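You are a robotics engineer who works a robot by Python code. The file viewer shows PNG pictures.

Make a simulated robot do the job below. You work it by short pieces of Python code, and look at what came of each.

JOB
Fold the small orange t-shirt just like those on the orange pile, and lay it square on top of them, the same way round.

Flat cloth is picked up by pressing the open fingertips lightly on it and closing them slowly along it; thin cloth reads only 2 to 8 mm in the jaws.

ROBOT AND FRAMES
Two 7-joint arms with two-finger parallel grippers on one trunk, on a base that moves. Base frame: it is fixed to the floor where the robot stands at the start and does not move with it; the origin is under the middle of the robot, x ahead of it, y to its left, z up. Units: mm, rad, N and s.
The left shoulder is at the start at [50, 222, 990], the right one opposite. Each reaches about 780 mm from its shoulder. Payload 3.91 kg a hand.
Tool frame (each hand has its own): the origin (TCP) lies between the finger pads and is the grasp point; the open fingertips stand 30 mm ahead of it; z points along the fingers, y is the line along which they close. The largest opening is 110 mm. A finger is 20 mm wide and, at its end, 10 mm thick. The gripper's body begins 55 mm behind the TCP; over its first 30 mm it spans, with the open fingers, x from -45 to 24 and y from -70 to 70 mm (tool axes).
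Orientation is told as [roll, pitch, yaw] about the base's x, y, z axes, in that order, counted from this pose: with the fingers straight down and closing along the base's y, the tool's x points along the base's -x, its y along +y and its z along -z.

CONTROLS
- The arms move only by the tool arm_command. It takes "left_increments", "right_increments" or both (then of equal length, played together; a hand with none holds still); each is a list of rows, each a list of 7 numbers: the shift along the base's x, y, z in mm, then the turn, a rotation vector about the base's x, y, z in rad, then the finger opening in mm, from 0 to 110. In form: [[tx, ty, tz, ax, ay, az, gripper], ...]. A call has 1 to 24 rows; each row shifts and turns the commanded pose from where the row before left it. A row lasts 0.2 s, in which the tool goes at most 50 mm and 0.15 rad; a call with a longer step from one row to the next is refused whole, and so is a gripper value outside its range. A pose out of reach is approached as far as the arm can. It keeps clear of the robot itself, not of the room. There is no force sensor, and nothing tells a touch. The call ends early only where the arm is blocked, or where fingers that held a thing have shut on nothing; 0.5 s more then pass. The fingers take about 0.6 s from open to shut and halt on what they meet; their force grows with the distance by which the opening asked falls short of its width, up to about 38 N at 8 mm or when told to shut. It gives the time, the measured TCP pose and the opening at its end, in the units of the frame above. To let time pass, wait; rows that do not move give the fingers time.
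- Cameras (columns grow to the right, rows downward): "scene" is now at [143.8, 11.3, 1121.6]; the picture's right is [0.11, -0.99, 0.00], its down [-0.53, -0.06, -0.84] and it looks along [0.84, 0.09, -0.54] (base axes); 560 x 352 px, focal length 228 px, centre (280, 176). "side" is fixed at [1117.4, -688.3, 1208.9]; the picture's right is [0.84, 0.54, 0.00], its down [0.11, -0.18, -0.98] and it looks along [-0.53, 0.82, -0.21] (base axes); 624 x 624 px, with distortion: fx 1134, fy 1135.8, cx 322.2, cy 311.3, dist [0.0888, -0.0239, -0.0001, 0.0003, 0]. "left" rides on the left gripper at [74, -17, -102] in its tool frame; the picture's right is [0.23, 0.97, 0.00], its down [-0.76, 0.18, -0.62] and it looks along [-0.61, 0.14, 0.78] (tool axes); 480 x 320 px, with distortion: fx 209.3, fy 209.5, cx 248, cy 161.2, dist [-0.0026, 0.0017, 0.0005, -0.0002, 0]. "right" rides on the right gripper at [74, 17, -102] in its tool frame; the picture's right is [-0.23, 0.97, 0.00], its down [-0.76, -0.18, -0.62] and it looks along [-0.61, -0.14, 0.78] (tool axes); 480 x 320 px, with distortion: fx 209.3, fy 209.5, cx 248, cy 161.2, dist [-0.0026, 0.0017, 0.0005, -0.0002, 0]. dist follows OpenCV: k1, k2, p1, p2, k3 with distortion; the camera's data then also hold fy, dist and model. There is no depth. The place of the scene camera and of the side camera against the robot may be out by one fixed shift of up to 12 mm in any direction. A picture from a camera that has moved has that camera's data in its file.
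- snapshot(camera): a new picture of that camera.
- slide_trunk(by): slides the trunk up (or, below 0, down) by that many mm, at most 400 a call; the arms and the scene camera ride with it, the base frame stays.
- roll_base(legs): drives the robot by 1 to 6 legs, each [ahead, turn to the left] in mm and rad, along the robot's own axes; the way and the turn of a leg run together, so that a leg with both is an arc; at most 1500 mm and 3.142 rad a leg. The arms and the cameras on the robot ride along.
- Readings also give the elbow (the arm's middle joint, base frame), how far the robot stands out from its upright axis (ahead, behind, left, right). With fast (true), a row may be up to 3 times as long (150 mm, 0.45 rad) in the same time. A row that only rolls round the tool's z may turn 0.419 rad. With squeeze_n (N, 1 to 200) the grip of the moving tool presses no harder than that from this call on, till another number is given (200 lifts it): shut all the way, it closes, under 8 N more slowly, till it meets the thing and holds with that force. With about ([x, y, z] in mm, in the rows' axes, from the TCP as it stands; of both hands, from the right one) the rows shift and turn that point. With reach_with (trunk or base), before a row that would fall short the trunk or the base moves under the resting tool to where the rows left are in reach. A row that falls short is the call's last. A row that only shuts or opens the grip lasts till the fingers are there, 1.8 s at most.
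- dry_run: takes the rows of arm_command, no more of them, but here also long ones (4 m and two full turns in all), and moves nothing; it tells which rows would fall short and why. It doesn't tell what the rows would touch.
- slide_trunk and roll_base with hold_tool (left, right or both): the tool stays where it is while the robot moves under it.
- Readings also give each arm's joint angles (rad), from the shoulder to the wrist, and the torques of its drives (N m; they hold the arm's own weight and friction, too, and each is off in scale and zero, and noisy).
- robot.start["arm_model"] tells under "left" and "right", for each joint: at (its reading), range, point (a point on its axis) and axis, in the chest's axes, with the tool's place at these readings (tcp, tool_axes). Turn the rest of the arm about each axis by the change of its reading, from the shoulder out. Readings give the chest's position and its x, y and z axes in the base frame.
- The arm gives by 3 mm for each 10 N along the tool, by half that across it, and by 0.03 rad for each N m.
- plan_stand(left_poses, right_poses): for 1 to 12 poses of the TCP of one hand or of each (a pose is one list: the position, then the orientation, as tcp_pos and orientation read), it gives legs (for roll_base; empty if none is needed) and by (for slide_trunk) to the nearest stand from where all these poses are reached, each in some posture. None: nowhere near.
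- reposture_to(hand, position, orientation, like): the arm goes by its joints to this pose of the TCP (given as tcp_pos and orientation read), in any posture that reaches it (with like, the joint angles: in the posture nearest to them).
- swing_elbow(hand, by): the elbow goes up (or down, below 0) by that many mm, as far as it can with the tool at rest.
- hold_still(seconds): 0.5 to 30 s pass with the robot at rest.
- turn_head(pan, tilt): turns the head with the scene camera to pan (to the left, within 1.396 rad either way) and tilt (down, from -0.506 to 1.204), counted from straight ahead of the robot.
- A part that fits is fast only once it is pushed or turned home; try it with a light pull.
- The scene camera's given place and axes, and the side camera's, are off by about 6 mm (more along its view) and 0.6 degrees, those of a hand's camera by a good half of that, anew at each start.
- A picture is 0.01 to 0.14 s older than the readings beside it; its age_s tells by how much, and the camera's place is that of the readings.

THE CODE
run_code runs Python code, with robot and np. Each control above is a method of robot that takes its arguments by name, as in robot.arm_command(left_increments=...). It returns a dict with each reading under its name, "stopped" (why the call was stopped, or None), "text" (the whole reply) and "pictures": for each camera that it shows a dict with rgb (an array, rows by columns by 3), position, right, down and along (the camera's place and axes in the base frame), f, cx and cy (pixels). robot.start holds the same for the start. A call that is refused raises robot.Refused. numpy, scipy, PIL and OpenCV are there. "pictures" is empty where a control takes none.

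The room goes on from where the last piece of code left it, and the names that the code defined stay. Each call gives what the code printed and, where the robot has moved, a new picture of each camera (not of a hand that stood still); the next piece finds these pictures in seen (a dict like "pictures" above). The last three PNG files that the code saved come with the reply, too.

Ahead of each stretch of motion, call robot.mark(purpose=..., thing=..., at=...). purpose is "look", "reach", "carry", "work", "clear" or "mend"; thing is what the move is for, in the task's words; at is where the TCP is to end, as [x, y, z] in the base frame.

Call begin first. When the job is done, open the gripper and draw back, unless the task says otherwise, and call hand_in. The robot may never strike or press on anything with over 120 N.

Request:
begin()

```text
The code runs in /workdir/runs/start0.
time_s: 0.0
left_tcp_pos: [340.8, 314.5, 1083.5]
left_orientation: [0.0, 0.0, 0.0]
left_width: 109.9
left_joint angles: [-0.119, 2.306, 0.593, 1.7, 2.374, -1.799, 0.501]
left_joint torques: [6.48, 5.89, 3.98, -3.77, -0.03, 0.0, 0.02]
left_elbow: [91.0, 436.0, 1194.0]
right_tcp_pos: [403.6, 16.8, 1078.3]
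right_orientation: [0.002, -0.002, -0.002]
right_width: 109.9
right_joint angles: [2.424, 0.063, -1.876, 1.18, -0.705, 1.716, -2.094]
right_joint torques: [8.71, 4.83, 4.81, -2.91, -0.16, -0.09, -0.17]
right_elbow: [250.0, -222.0, 1211.0]
trunk travel left (down, up): [-232.0, 250.0]
robot x, y, heading: [-0.8, 0.8, 0.001]
stands out: [450.0, 290.0, 510.0, 290.0]
chest position: [-0.0, -0.0, 990.1]
chest axes: [[1.0, 0.0, 0.0], [0.0, 1.0, 0.0], [0.0, 0.0, 1.0]]
head pan, tilt: [0.108, 0.567]
at 0 s; pictures: scene, right, left, side
```

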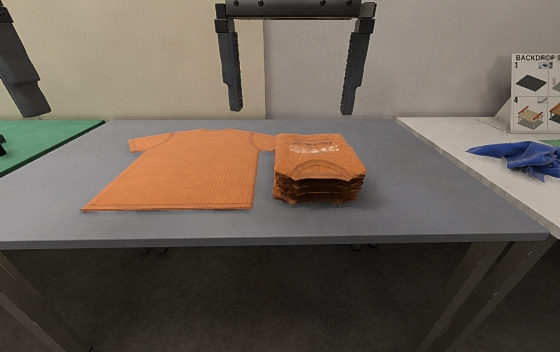

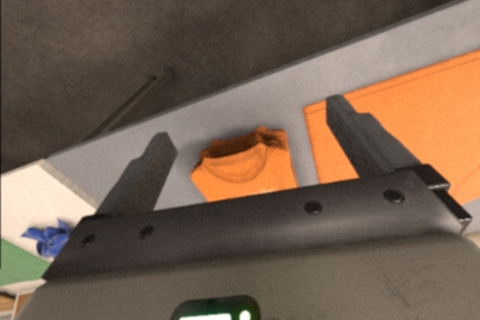

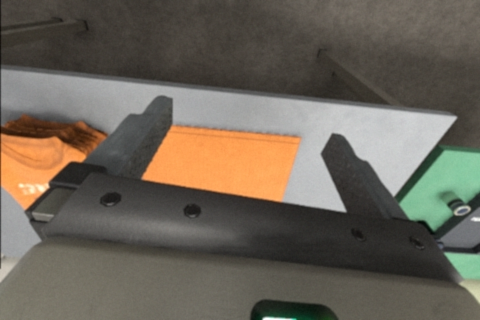

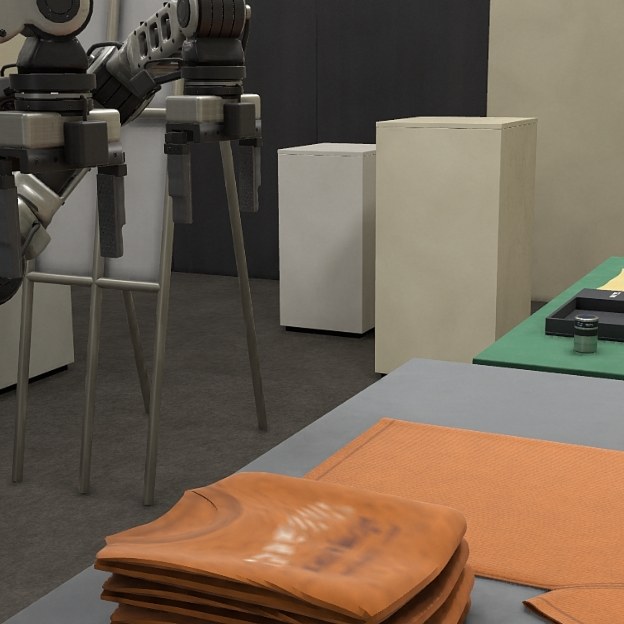

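```python
from PIL import Image
import cv2, pickle
S=robot.start
print(S.keys())
for k,p in S['pictures'].items():
    print(k,{a:(b if a!='rgb' else b.shape) for a,b in p.items()})
def up(p,box,s,name):
    im=Image.fromarray(p['rgb']) if isinstance(p,dict) else Image.fromarray(p)
    if box: im=im.crop(box)
    im=im.resize((int(im.width*s),int(im.height*s)),Image.LANCZOS); im.save(name)
up(S['pictures']['scene'],(60,105,400,235),4.5,'a.png')
up(S['pictures']['side'],(60,390,624,624),2.6,'b.png')
up(S['pictures']['right'],(150,80,400,220),5,'c.png')
print(S['arm_model'])
print(S['text'])
```

```text
dict_keys(['stopped', 'text', 'time_s', 'left_tcp_pos', 'left_orientation', 'left_width', 'left_joint angles', 'left_joint torques', 'left_elbow', 'right_tcp_pos', 'right_orientation', 'right_width', 'right_joint angles', 'right_joint torques', 'right_elbow', 'trunk travel left (down, up)', 'robot x, y, heading', 'stands out', 'chest position', 'chest axes', 'head pan, tilt', 'pictures', 'arm_model'])
scene {'position': array([ 143.8,   11.3, 1121.6]), 'right': array([ 0.1083, -0.9941,  0.    ]), 'down': array([-0.5343, -0.0582, -0.8433]), 'along': array([ 0.8383,  0.0913, -0.5374]), 'f': 227.9, 'cx': 280.0, 'cy': 176.0, 'age_s': 0.04, 'rgb': (352, 560, 3)}
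right {'position': array([ 329.1,   34.2, 1179.8]), 'right': array([0.229 , 0.9734, 0.0017]), 'down': array([ 0.7609, -0.1801,  0.6233]), 'along': array([ 0.6071, -0.1414, -0.782 ]), 'f': 209.3, 'cx': 248.0, 'cy': 161.2, 'fy': 209.5, 'dist': array([-0.0026,  0.0017,  0.0005, -0.0002,  0.    ]), 'model': 'radial', 'age_s': 0.048, 'rgb': (320, 480, 3)}
left {'position': array([ 266.7,  297.2, 1185.5]), 'right': array([-2.270e-01,  9.739e-01, -2.000e-04]), 'down': array([0.7627, 0.1779, 0.6218]), 'along': array([ 0.6056,  0.141 , -0.7833]), 'f': 209.3, 'cx': 248.0, 'cy': 161.2, 'fy': 209.5, 'dist': array([-0.0026,  0.0017,  0.0005, -0.0002,  0.    ]), 'model': 'radial', 'age_s': 0.019, 'rgb': (320, 480, 3)}
side {'position': array([1117.4, -688.3, 1208.9]), 'right': array([0.8408, 0.5413, 0.    ]), 'down': array([ 0.1146, -0.1781, -0.9773]), 'along': array([-0.529 ,  0.8218, -0.2118]), 'f': 1134.0, 'cx': 322.2, 'cy': 311.3, 'fy': 1135.8, 'dist': array([ 0.0888, -0.0239, -0.0001,  0.0003,  0.    ]), 'model': 'radial', 'age_s': 0.038, 'rgb': (624, 624, 3)}
{'left': {'at': [-0.11816, 2.30541, 0.59411, 1.7003, 2.374, -1.79891, 0.50126], 'range': [[-1.15192, 2.96706], [-0.40143, 2.56563], [-2.56563, 2.56563], [0.03491, 2.51327], [-2.86234, 2.86234], [-2.00713, 2.00713], [-3.00197, 3.00197]], 'point': [[50.0, 157.8, 0.0], [50.0, 222.2, 0.0], [57.1, 288.5, 59.4], [91.0, 435.6, 204.4], [173.5, 406.2, 239.2], [340.9, 314.6, 283.5], [340.8, 314.6, 228.5]], 'axis': [[0.0, -1.0, 0.0], [0.993, 0.0, -0.118], [-0.0791, -0.7421, -0.6656], [0.4833, 0.5555, -0.6767], [-0.8544, 0.4679, -0.2261], [-0.4804, -0.877, 0.0005], [0.0002, 0.0004, 1.0]], 'slides': [False, False, False, False, False, False, False], 'tcp': [340.8, 314.5, 93.5], 'tool_axes': [[-1.0, -0.0002, 0.0002], [-0.0002, 1.0, -0.0004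], [-0.0002, -0.0004, -1.0]]}, 'right': {'at': [2.42513, 0.06266, -1.87553, 1.17914, -0.70529, 1.71531, -2.09422], 'range': [[-1.15192, 2.96706], [-0.40143, 2.56563], [-2.56563, 2.56563], [0.03491, 2.51327], [-2.86234, 2.86234], [-2.00713, 2.00713], [-3.00197, 3.00197]], 'point': [[50.0, -157.8, 0.0], [50.0, -222.2, 0.0], [108.5, -227.8, 67.2], [250.4, -221.9, 220.9], [306.1, -151.4, 249.5], [403.2, 16.3, 278.3], [403.3, 16.4, 223.3]], 'axis': [[0.0, -1.0, 0.0], [0.7541, 0.0, -0.6568], [0.6555, -0.0627, 0.7526], [-0.707, 0.2994, 0.6407], [0.4956, 0.8561, 0.1468], [-0.8654, 0.5011, -0.0008], [0.0021, 0.0021, -1.0]], 'slides': [False, False, False, False, False, False, False], 'tcp': [403.6, 16.7, 88.3], 'tool_axes': [[-1.0, 0.0014, -0.0021], [0.0014, 1.0, 0.0021], [0.0021, 0.0021, -1.0]]}}
time_s: 0.0
left_tcp_pos: [340.8, 314.5, 1083.5]
left_orientation: [0.0, 0.0, 0.0]
left_width: 109.9
left_joint angles: [-0.119, 2.306, 0.593, 1.7, 2.374, -1.799, 0.501]
left_joint torques: [6.48, 5.89, 3.98, -3.77, -0.03, 0.0, 0.02]
left_elbow: [91.0, 436.0, 1194.0]
right_tcp_pos: [403.6, 16.8, 1078.3]
right_orientation: [0.002, -0.002, -0.002]
right_width: 109.9
right_joint angles: [2.424, 0.063, -1.876, 1.18, -0.705, 1.716, -2.094]
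right_joint torques: [8.71, 4.83, 4.81, -2.91, -0.16, -0.09, -0.17]
right_elbow: [250.0, -222.0, 1211.0]
trunk travel left (down, up): [-232.0, 250.0]
robot x, y, heading: [-0.8, 0.8, 0.001]
stands out: [450.0, 290.0, 510.0, 290.0]
chest position: [-0.0, -0.0, 990.1]
chest axes: [[1.0, 0.0, 0.0], [0.0, 1.0, 0.0], [0.0, 0.0, 1.0]]
head pan, tilt: [0.108, 0.567]
at 0 s; pictures: a.png, b.png, c.png
```

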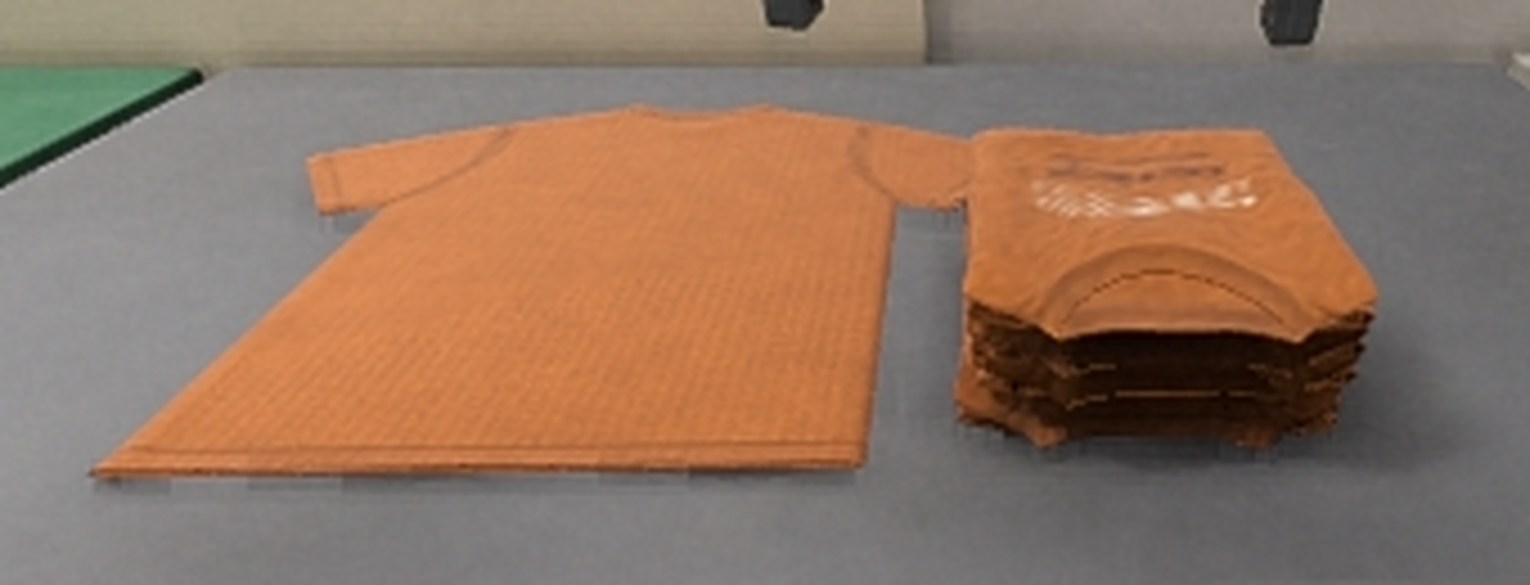

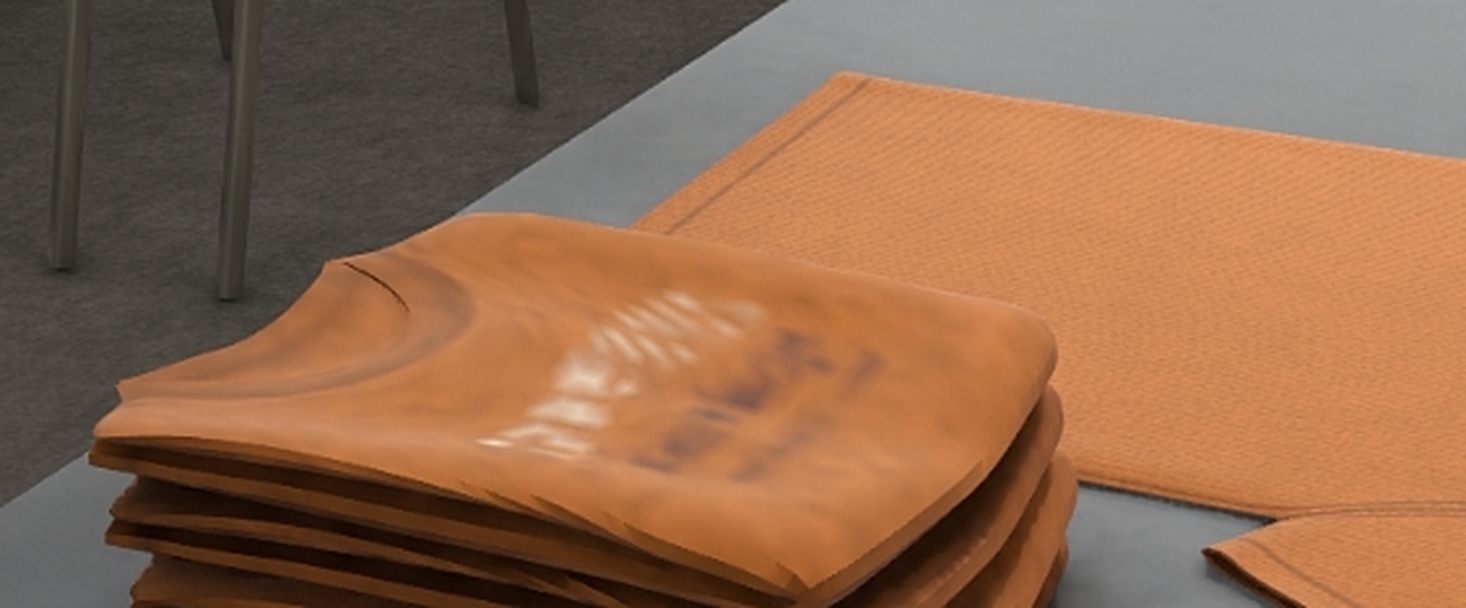

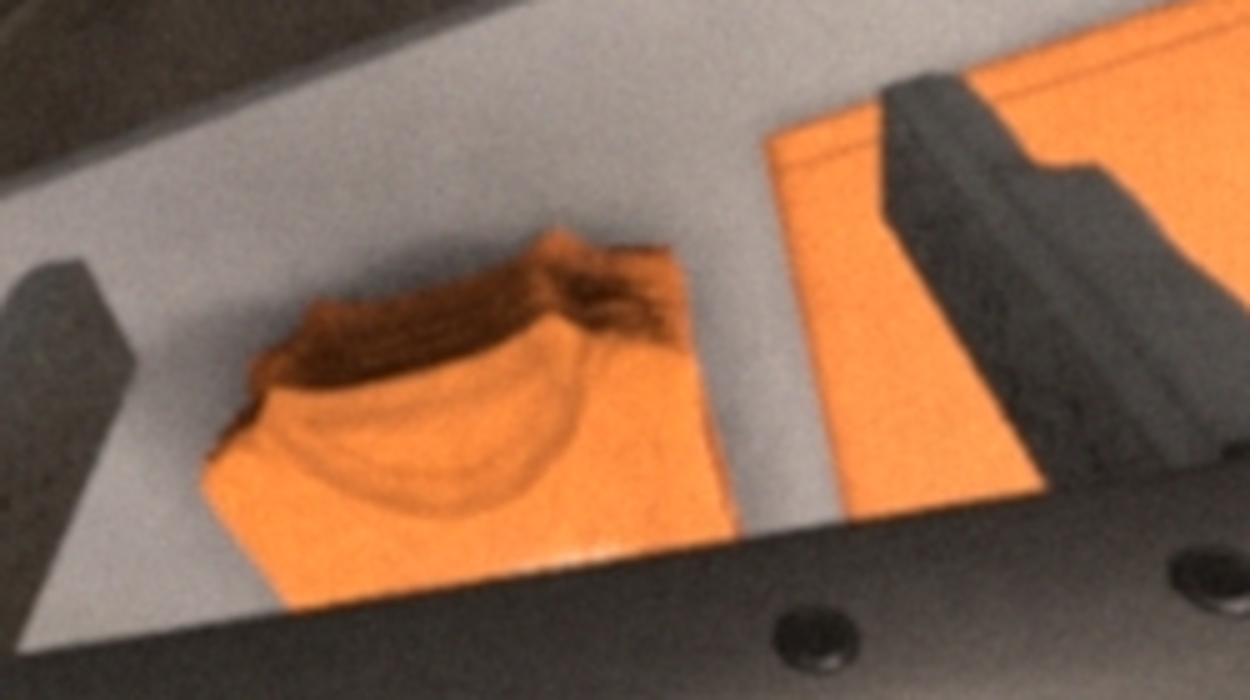

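```python
def K(p): return np.array([[p['f'],0,p['cx']],[0,p.get('fy',p['f']),p['cy']],[0,0,1.]])
def D(p): return np.array(p.get('dist',np.zeros(5)),float)
def Rm(p): return np.array([p['right'],p['down'],p['along']],float)
def ray(p,uv):
    n=cv2.undistortPoints(np.array([[uv]],float),K(p),D(p))[0,0]
    d=Rm(p).T@np.array([n[0],n[1],1.]); return np.array(p['position'],float),d/np.linalg.norm(d)
def onz(p,uv,z):
    o,d=ray(p,uv); return o+d*(z-o[2])/d[2]
def proj(p,X):
    X=np.atleast_2d(np.array(X,float)); c=(X-p['position'])@Rm(p).T
    return cv2.projectPoints(c,np.zeros(3),np.zeros(3),K(p),D(p))[0][:,0]
def tri(*obs):
    A=np.zeros((3,3));b=np.zeros(3);rs=[]
    for p,uv in obs:
        o,d=ray(p,uv);M=np.eye(3)-np.outer(d,d);A+=M;b+=M@o;rs.append((o,M))
    X=np.linalg.solve(A,b); return X.round(1),[round(float(np.linalg.norm(M@(X-o))),1) for o,M in rs]
P=S['pictures'];sc,sd,rc,lc=P['scene'],P['side'],P['right'],P['left']
A=lambda x,y:(60+x/4.5-.5,105+y/4.5-.5)
B=lambda x,y:(60+x/2.6-.5,390+y/2.6-.5)
C=lambda x,y:(150+x/5-.5,80+y/5-.5)
print('hem L',tri((sc,A(90,472)),(sd,B(843,72)),(lc,(301,137))))
print('hem L',tri((sd,B(843,72)),(lc,(301,137))))
print('hem R',tri((sc,A(862,465)),(rc,C(765,138))))
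print('pile collar L',tri((sc,A(1058,338)),(sd,B(328,262)),(rc,C(555,315))))
print('pile collar R',tri((sc,A(1305,340)),(sd,B(120,381)),(rc,C(272,390))))
print('pile near R',tri((sc,A(1378,298)),(sd,B(95,435)),(rc,C(203,475))))
print('pile near L',tri((sc,A(968,290)),(sd,B(470,215)),(rc,C(690,350))))
print('pile far R',tri((sc,A(1265,130)),(sd,B(805,590))))
print('pile far L',tri((sc,A(975,132)),(sd,B(1045,320))))
print('table corner',tri((sd,(416,358)),(lc,(457,115))))
up(lc,(0,60,480,240),3.2,'a.png')
up(sd,(60,440,280,624),6,'b.png')
up(sd,(330,480,624,624),5,'c.png')
```

```text
hem L (array([467.7, 465.3, 798.7]), [9.2, 8.1, 6.9])
hem L (array([471.5, 460.3, 796. ]), [5.1, 5.1])
hem R (array([519.4, 107.4, 794.7]), [8.5, 8.5])
pile collar L (array([534.6,  14.1, 862.6]), [9.8, 6.5, 6.2])
pile collar R (array([545.6, -96.6, 863. ]), [8.4, 3.8, 5.8])
pile near R (array([ 575.1, -135.2,  869.3]), [9.9, 5.3, 6.1])
pile near L (array([557.3,  59. , 869.8]), [9.5, 6.4, 5.4])
pile far R (array([779.5, -99.8, 866.5]), [6.5, 6.5])
pile far L (array([753.4,  86. , 867.6]), [5.8, 5.8])
table corner (array([354.9, 757.3, 787.8]), [3.4, 3.4])
at 0 s; pictures: a.png, b.png, c.png
```

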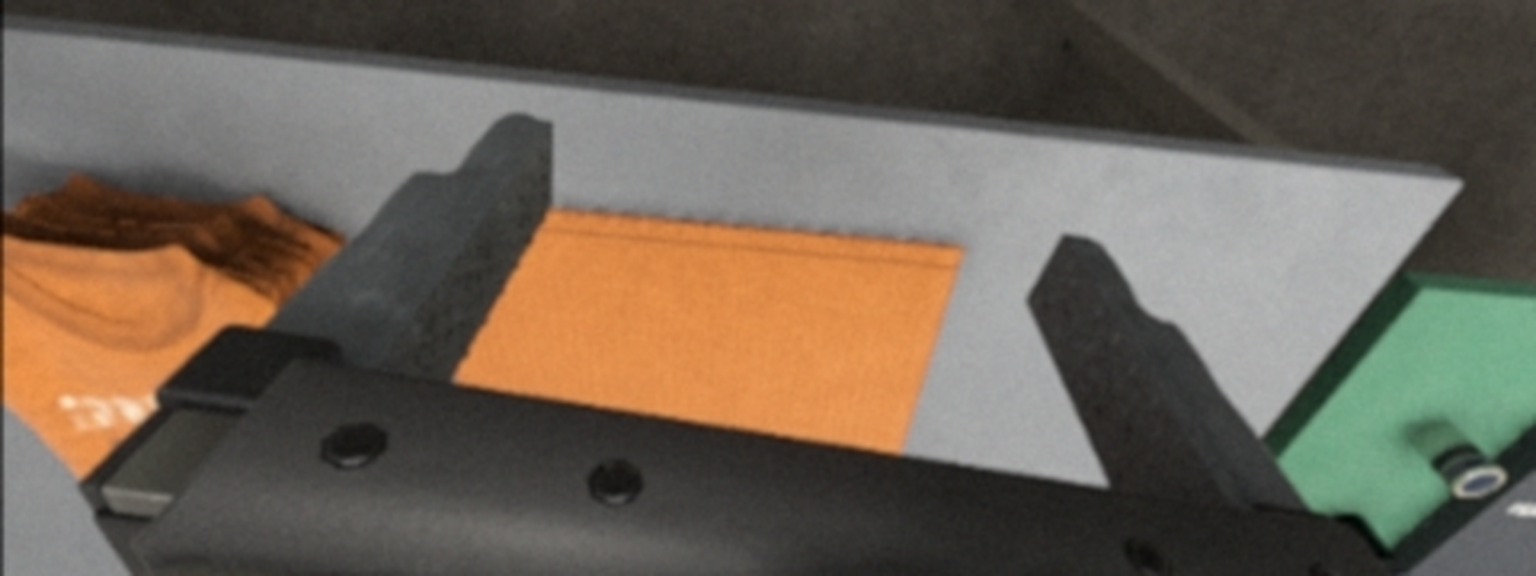

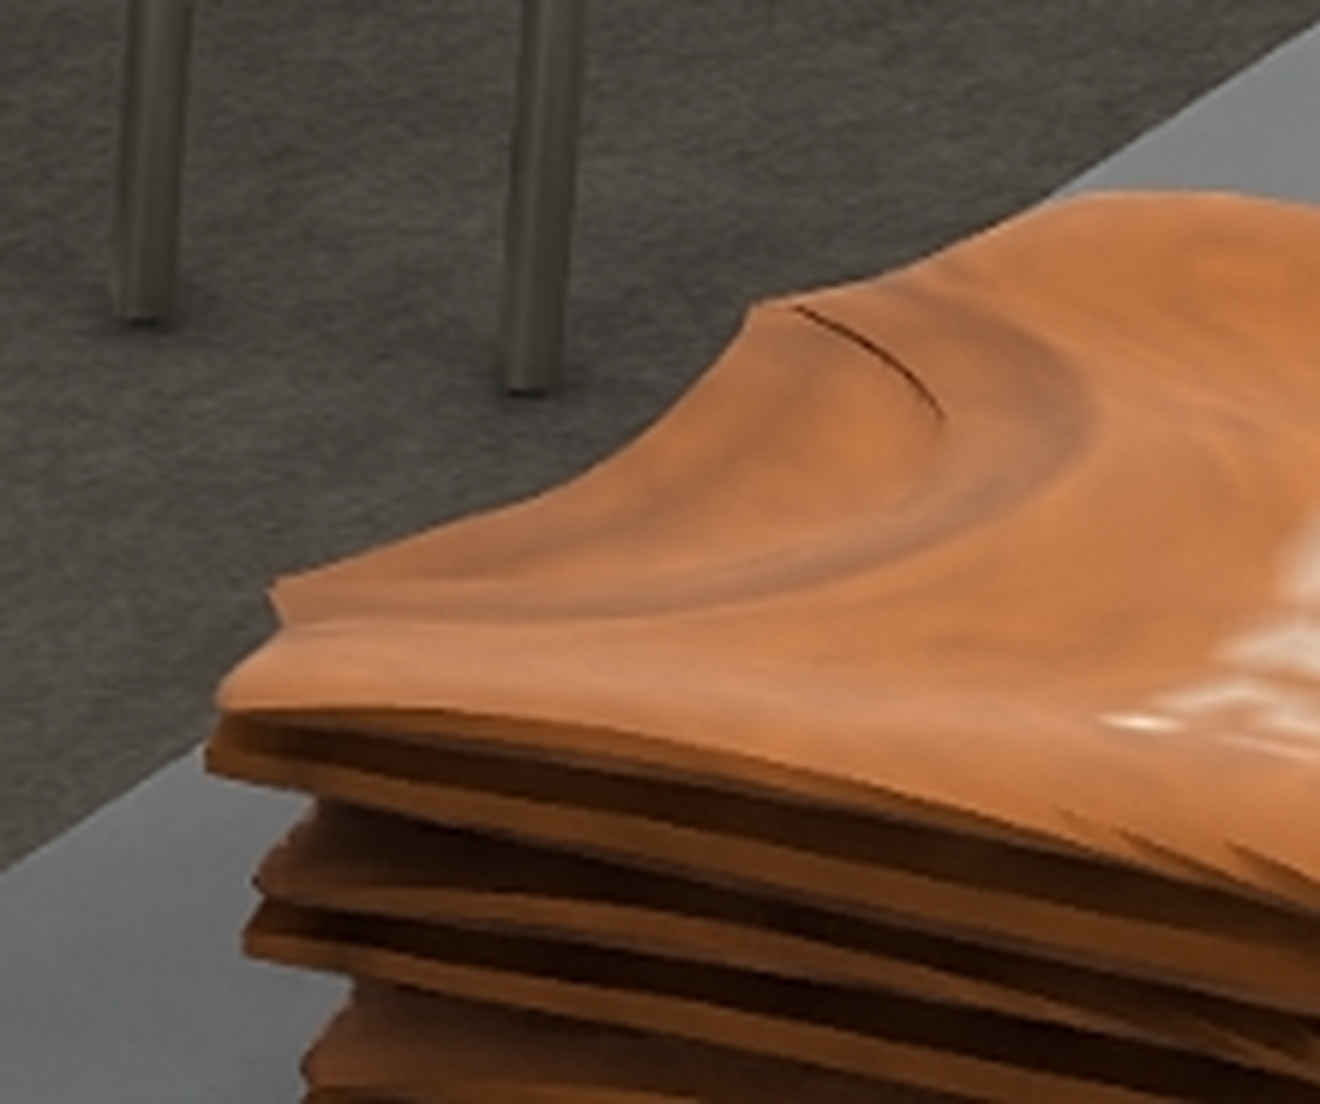

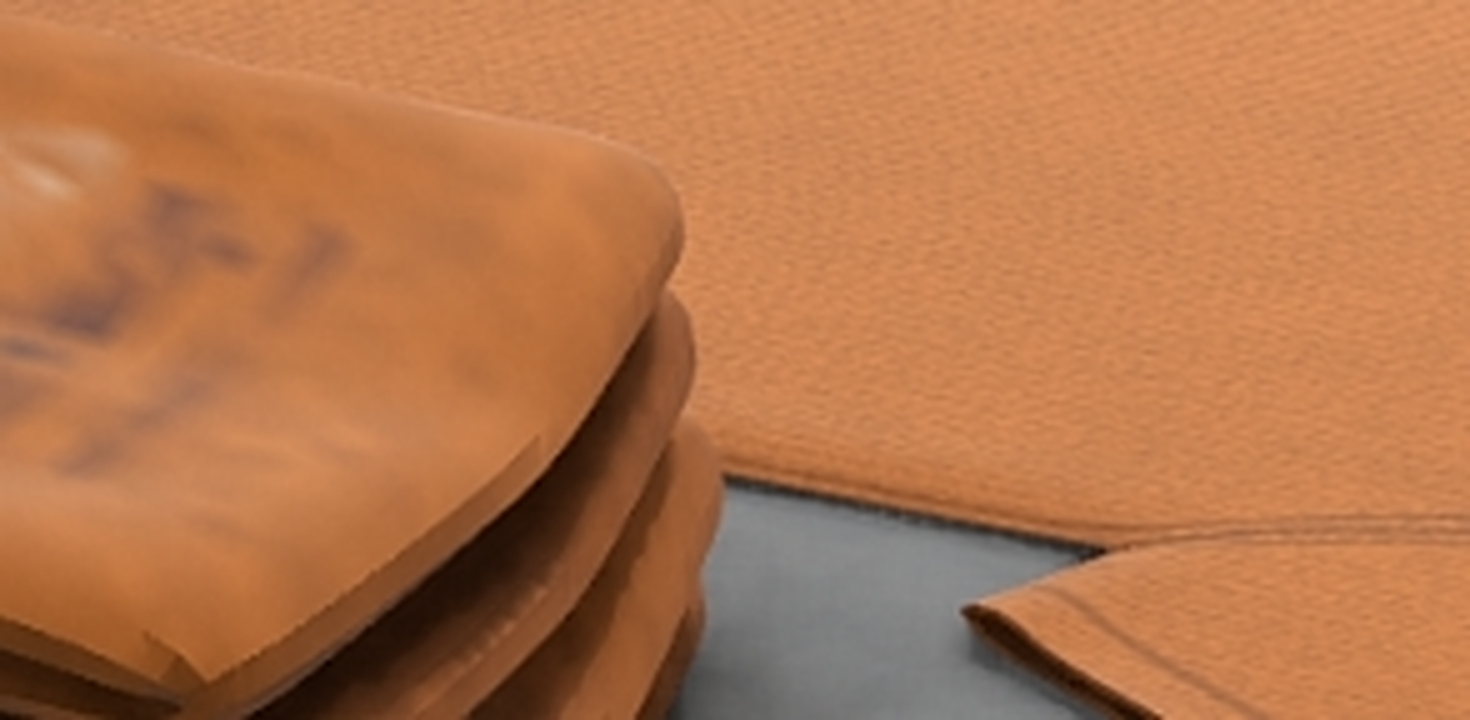

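```python
up(sc,(190,0,400,130),7,'a.png')
up(sd,(0,90,300,320),5,'b.png')
up(sc,(0,20,140,170),8,'c.png')
for nm,t in (('R',S['right_tcp_pos']),('L',S['left_tcp_pos'])):
    for s in (1,-1):
        for dy in (55,65):
            for dx in (-10,10):
                X=np.array(t)+[dx,s*dy,-30]
                print(nm,s,dy,dx,((proj(sc,X)[0]+.5-[190,0])*7).round() if nm=='R' else ((proj(sc,X)[0]+.5-[0,20])*8).round(),((proj(sd,X)[0]+.5-[0,90])*5).round())
for n,uv in dict(hemL=(90,472),hemR=(862,465),pitL=(383,207),pitR=(895,207),slLlo=(320,214),slLhi=(307,160),slRlo=(966,205),shL=(513,127),shR=(866,124),nkL=(635,105),nkR=(768,104)).items():
    print(n,onz(sc,A(*uv),795).round())
print(onz(sd,(330+965/5,480+610/5),795),onz(sd,(330+1105/5,480+550/5),795))
```

```text
R 1 55 -10 [426. 764.] [537. 773.]
R 1 55 10 [452. 730.] [619. 783.]
R 1 65 -10 [365. 762.] [575. 766.]
R 1 65 10 [394. 729.] [657. 776.]
R -1 55 -10 [1132.  786.] [ 74. 858.]
R -1 55 10 [1113.  750.] [159. 869.]
R -1 65 -10 [1199.  788.] [ 27. 866.]
R -1 65 10 [1175.  752.] [113. 878.]
L 1 55 -10 [-465.  741.] [1231.  563.]
L 1 55 10 [-261.  696.] [1301.  568.]
L 1 65 -10 [-533.  739.] [1257.  558.]
L 1 65 10 [-326.  694.] [1326.  564.]
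L -1 55 -10 [332. 772.] [927. 613.]
L -1 55 10 [487. 722.] [1000.  619.]
L -1 65 -10 [409. 774.] [897. 618.]
L -1 65 10 [558. 725.] [970. 624.]
hemL [472. 484. 795.]
hemR [518. 116. 795.]
pitL [758. 519. 795.]
pitR [798. 153. 795.]
slLlo [743. 556. 795.]
slLhi [830. 629. 795.]
slRlo [807. 103. 795.]
shL [914. 502. 795.]
shR [952. 207. 795.]
nkL [974. 420. 795.]
nkR [990. 304. 795.]
[800.34827742  96.18017008 795.        ] [810.85673068 128.09249418 795.        ]
at 0 s; pictures: a.png, b.png, c.png
```

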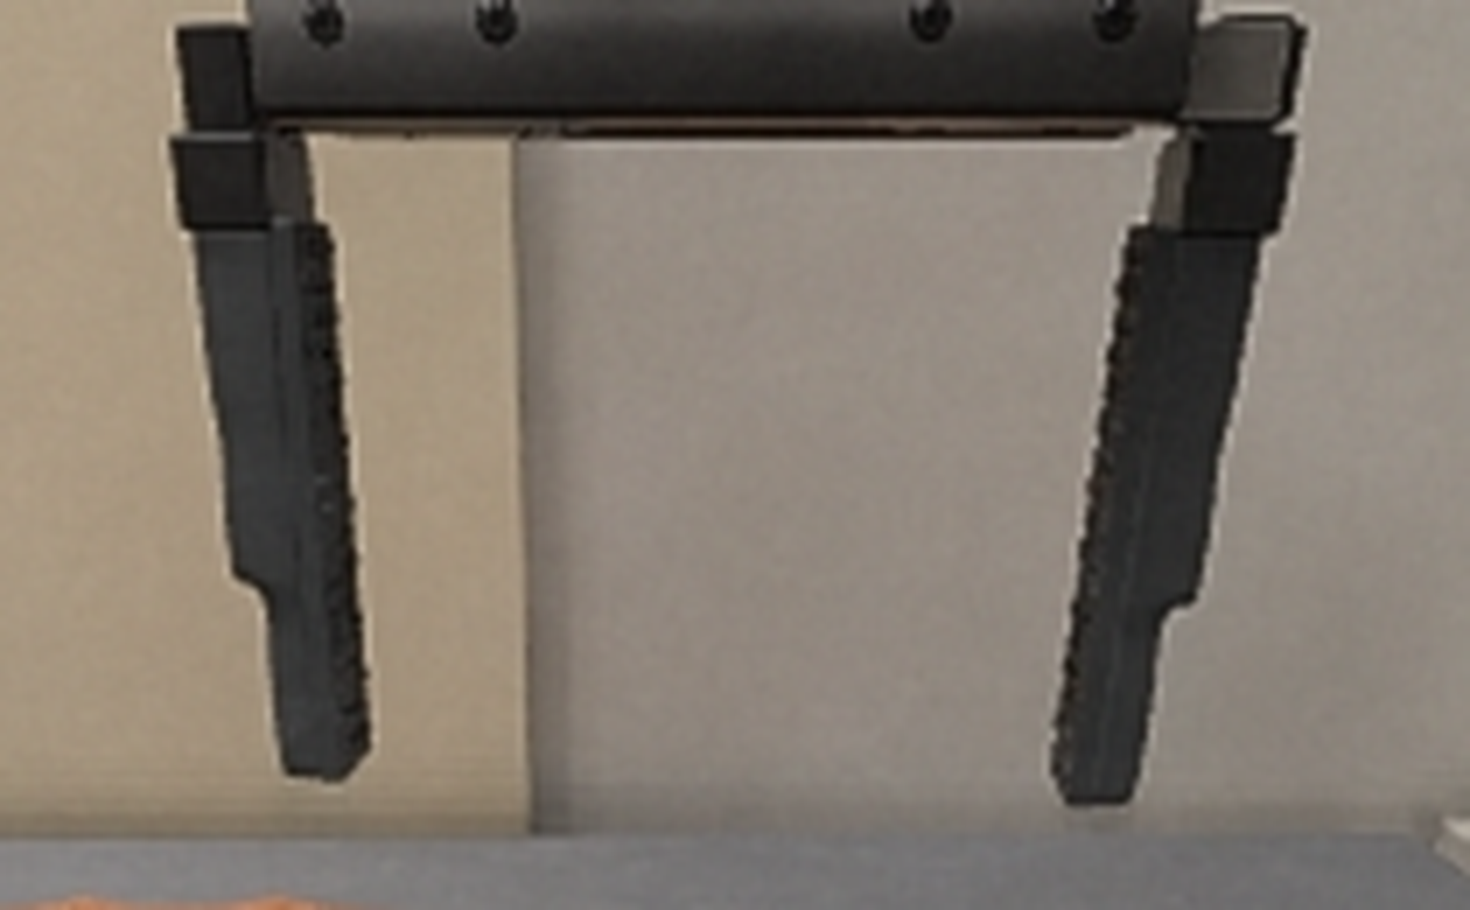

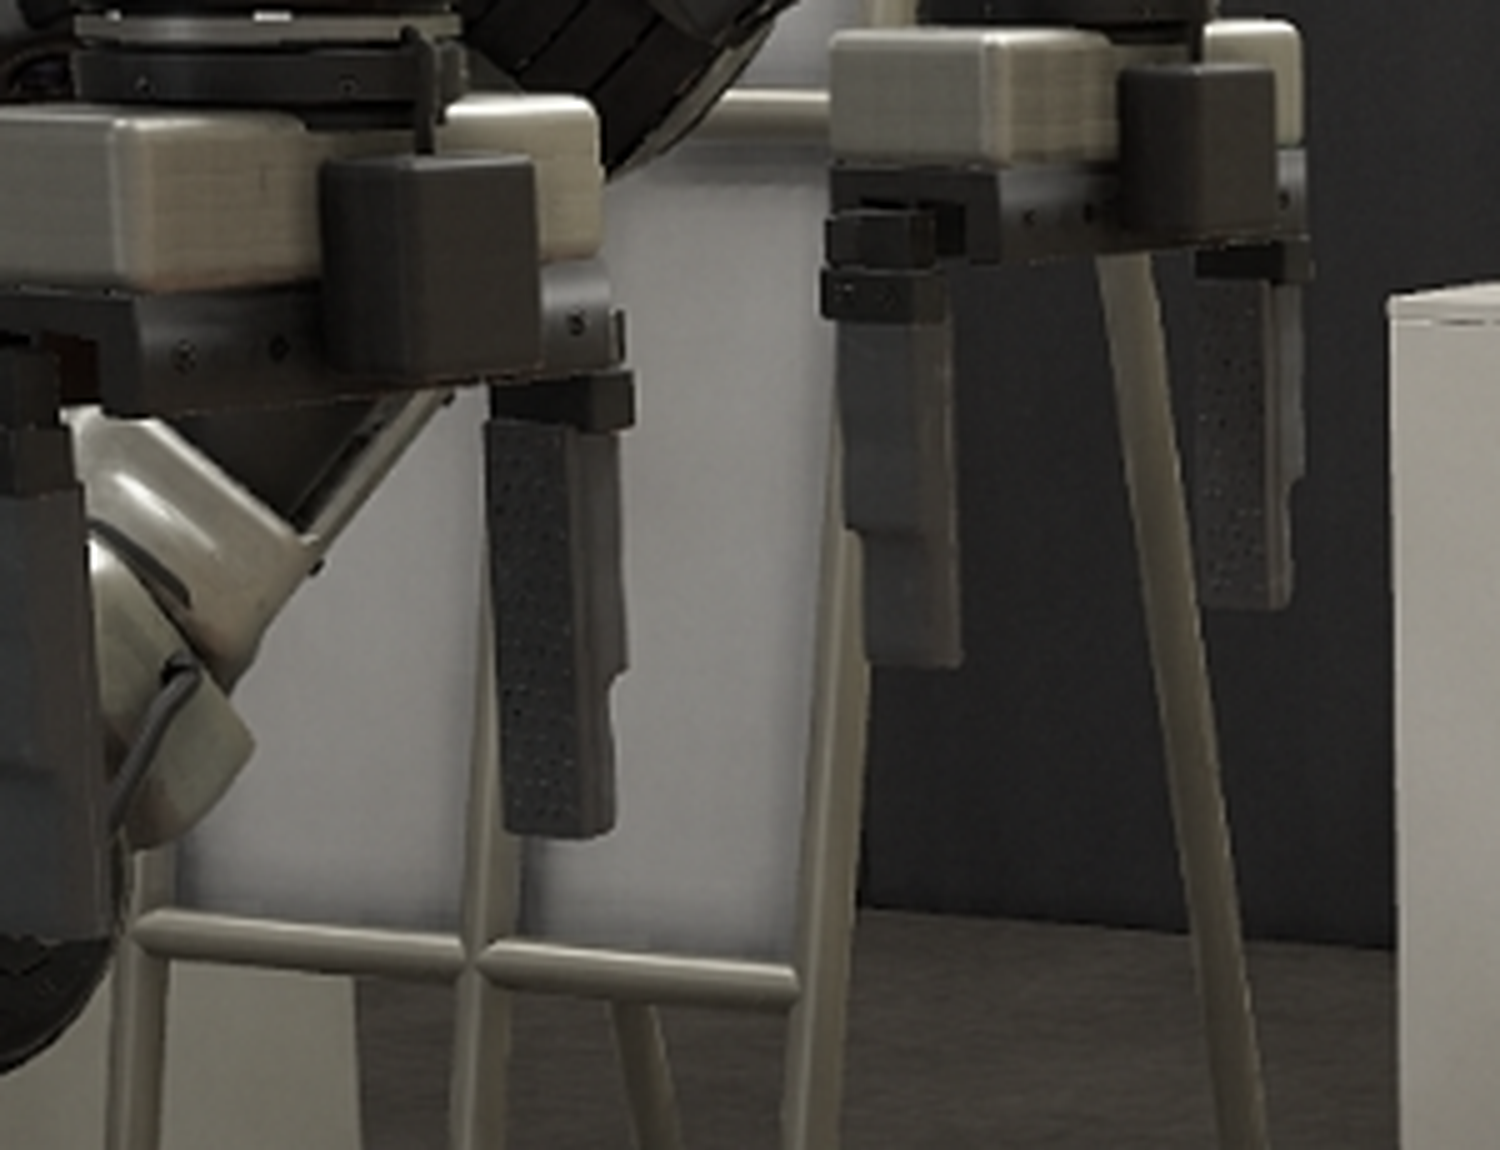

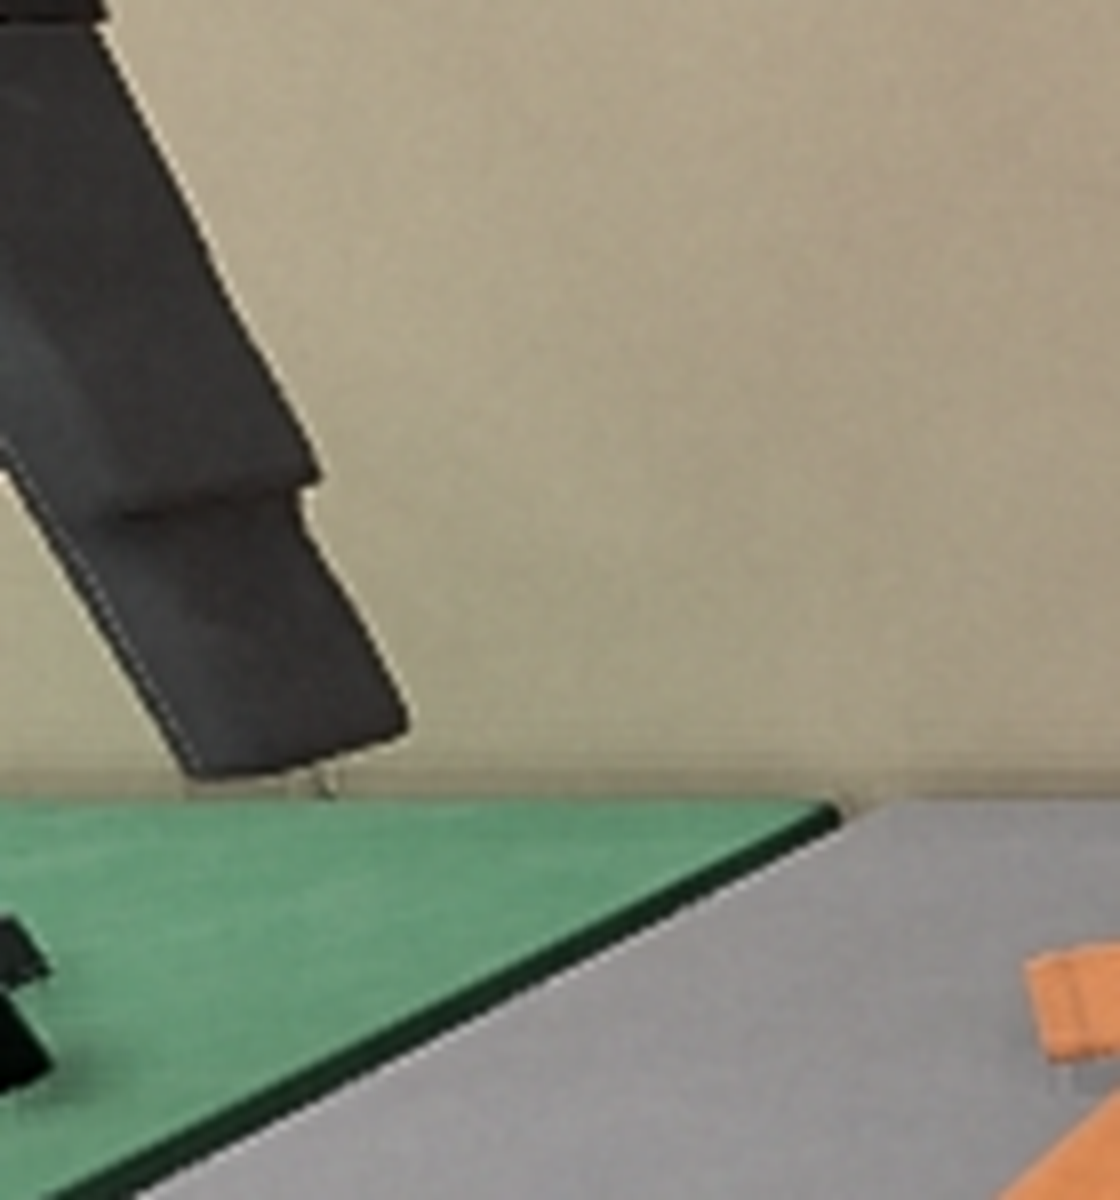

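```python
from scipy.optimize import least_squares
from scipy.spatial.transform import Rotation as Rot
def corr(p,v):
    # v: shift and turn in camera's own axes
    q=dict(p);R=Rm(p);q['position']=np.array(p['position'])+R.T@v[:3]
    R2=(R.T@Rot.from_rotvec(v[3:]).as_matrix()).T
    q['right'],q['down'],q['along']=R2;return q
a7=lambda x,y:(190+x/7-.5,y/7-.5); c8=lambda x,y:(x/8-.5,20+y/8-.5); b5=lambda x,y:(x/5-.5,90+y/5-.5)
L3=lambda x,y:(x/3.2-.5,60+y/3.2-.5); B6=lambda x,y:(60+x/6-.5,440+y/6-.5); C5=lambda x,y:(330+x/5-.5,480+y/5-.5)
tR=np.array(S['right_tcp_pos']);tL=np.array(S['left_tcp_pos'])
known=[('scene',tR+[-10,55,-30],a7(345,778)),('scene',tR+[-10,65,-30],a7(283,775)),('scene',tR+[10,55,-30],a7(372,747)),
('scene',tR+[-10,-55,-30],a7(1066,804)),('scene',tR+[-10,-65,-30],a7(1133,804)),('scene',tR+[10,-55,-30],a7(1051,770)),
('scene',tL+[-10,-55,-30],c8(190,782)),('scene',tL+[10,-65,-30],c8(413,733)),
('side',tR+[-10,55,-30],b5(502,831)),('side',tR+[10,55,-30],b5(581,840)),('side',tR+[10,65,-30],b5(616,832)),
('side',tL+[-10,-65,-30],b5(864,665)),('side',tL+[10,-55,-30],b5(963,663)),('side',tL+[-10,55,-30],b5(1197,605)),('side',tL+[10,65,-30],b5(1293,606))]
pts={'hemL':[('scene',A(90,472)),('side',B(840,73)),('left',L3(964,247))],
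'hemR':[('scene',A(864,465)),('right',C(765,138))],
'colL':[('scene',A(1058,338)),('side',B6(755,303)),('right',C(555,315)),('left',L3(183,245))],
'colR':[('scene',A(1305,340)),('side',B6(270,585)),('right',C(272,390))],
'nR':[('scene',A(1378,298)),('side',B6(215,703)),('right',C(200,478))],
'tc':[('side',(415.5,358)),('left',L3(1463,183))],
'slR':[('scene',A(962,207)),('side',C5(963,610))],
'botL':[('scene',A(1047,447)),('right',C(560,228)),('left',L3(258,195))],
'botR':[('scene',A(1268,449)),('right',C(315,300)),('left',L3(82,173))],
}
names=['scene','side','left','right']
def res(x,show=False):
    cams={n:corr(P[n],x[6*i:6*i+6]) for i,n in enumerate(names)};r=[]
    for i,n in enumerate(names):
        s=(8,.0075) if i<2 else (2.2,.004)
        r+=list(x[6*i:6*i+3]/s[0])+list(x[6*i+3:6*i+6]/s[1])
    for n,X,uv in known:
        e=(proj(cams[n],X)[0]-uv);r+=list(e/(0.8 if n=='scene' else 1.3))
        if show:print(n,e.round(1))
    for j,(k,ob) in enumerate(pts.items()):
        X=x[24+3*j:27+3*j]
        for n,uv in ob:
            e=proj(cams[n],X)[0]-uv;r+=list(e/(1.5 if n=='side' else .7))
        if show:print(k,X.round(1),[(n,(proj(cams[n],X)[0]-uv).round(1)) for n,uv in ob])
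    return np.array(r)
x0=np.r_[np.zeros(24),np.concatenate([tri(*[(P[n],uv) for n,uv in ob])[0] for ob in pts.values()])]
so=least_squares(res,x0,loss='soft_l1',x_scale='jac');res(so.x,True)
CV={n:so.x[6*i:6*i+6] for i,n in enumerate(names)};print(CV)
def cam(pics,n): return corr(pics[n],CV[n])
def top(p,z,xr=(380,1080),yr=(-220,700),s=1.5,name=None,marks=()):
    xs=np.arange(xr[1],xr[0],-1/s);ys=np.arange(yr[1],yr[0],-1/s)
    Y,X=np.meshgrid(ys,xs);uv=proj(p,np.c_[X.ravel(),Y.ravel(),np.full(X.size,z)]).reshape(X.shape+(2,)).astype(np.float32)
    im=cv2.remap(p['rgb'],uv[...,0],uv[...,1],cv2.INTER_CUBIC).copy()
    for x in range(int(np.ceil(xr[0]/50)*50),xr[1],50):
        r=int((xr[1]-x)*s);im[r,::3]=(0,255,255);cv2.putText(im,str(x),(2,r-2),0,.45,(255,255,0),1)
    for y in range(int(np.ceil(yr[0]/50)*50),yr[1],50):
        c=min(int((yr[1]-y)*s),im.shape[1]-1);im[::3,c]=(0,255,255);cv2.putText(im,str(y),(c+2,12),0,.45,(255,255,0),1)
    for m in marks: cv2.circle(im,(int((yr[1]-m[1])*s),int((xr[1]-m[0])*s)),4,(0,0,255),-1)
    if name:Image.fromarray(im).save(name)
    return im
top(cam(P,'scene'),793,name='a.png');top(cam(P,'side'),793,name='b.png');top(cam(P,'side'),863,xr=(480,850),yr=(-200,150),s=3,name='c.png');
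```

```text
scene [ 0.2 -0.1]
scene [0.2 0. ]
scene [ 0.8 -0.6]
scene [-0.4 -0.1]
scene [-0.2  0.3]
scene [-0.3 -0.6]
scene [-1.3  0.2]
scene [1.2 0.3]
side [-0.4 -0.1]
side [ 0.4 -0.2]
side [ 0.9 -0.1]
side [-0.5  0.2]
side [0.3 0.7]
side [-0.2 -0. ]
side [-0.3 -0.1]
hemL [472.3 460.  802.6] [('scene', array([0.1, 0.1])), ('side', array([ 0.9, -0.9])), ('left', array([-0.1, -0.4]))]
hemR [519.2 100.5 801.9] [('scene', array([0.2, 0. ])), ('right', array([ 0.1, -0. ]))]
colL [535.   11.7 870.1] [('scene', array([0.1, 0.2])), ('side', array([ 0.5, -0.2])), ('right', array([-0. , -0.2])), ('left', array([-0.1,  0.1]))]
colR [544.7 -97.1 870.8] [('scene', array([-0.2,  0.2])), ('side', array([-1. ,  0.1])), ('right', array([0.3, 0.5]))]
nR [ 574.  -135.9  877.3] [('scene', array([1.1, 0.4])), ('side', array([ 0.2, -0.4])), ('right', array([0.6, 0.1]))]
tc [359.4 755.9 794.5] [('side', array([-0.3,  0.3])), ('left', array([0. , 0.1]))]
slR [802.2  92.6 804.2] [('scene', array([-0.3, -0.7])), ('side', array([-0.4,  0.6]))]
botL [534.7  15.3 809.4] [('scene', array([-0.3, -0.5])), ('right', array([-0.8, -0.1])), ('left', array([ 0.3, -0.1]))]
botR [547.5 -90.8 805.3] [('scene', array([-0.2,  0.3])), ('right', array([-0.1, -0.1])), ('left', array([-0.1,  0.3]))]
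{'scene': array([ 1.13075539e+01, -2.86946585e+00,  5.25504897e+00,  3.55309293e-03,
        2.59117621e-03, -3.13586652e-03]), 'side': array([ 1.07421454e+00, -5.69348250e+00,  2.72073500e+00,  2.48283778e-03,
        4.16461696e-03,  1.16643349e-02]), 'left': array([-3.70104027e-01,  8.17890243e-01, -2.01263369e-01, -8.00068163e-04,
       -4.95752799e-04, -2.73982666e-03]), 'right': array([ 1.81311437e+00,  7.29699198e-01,  6.66983024e-01, -7.65807870e-04,
        2.45397433e-03, -1.57504858e-03])}
at 0 s; pictures: a.png, b.png, c.png
```

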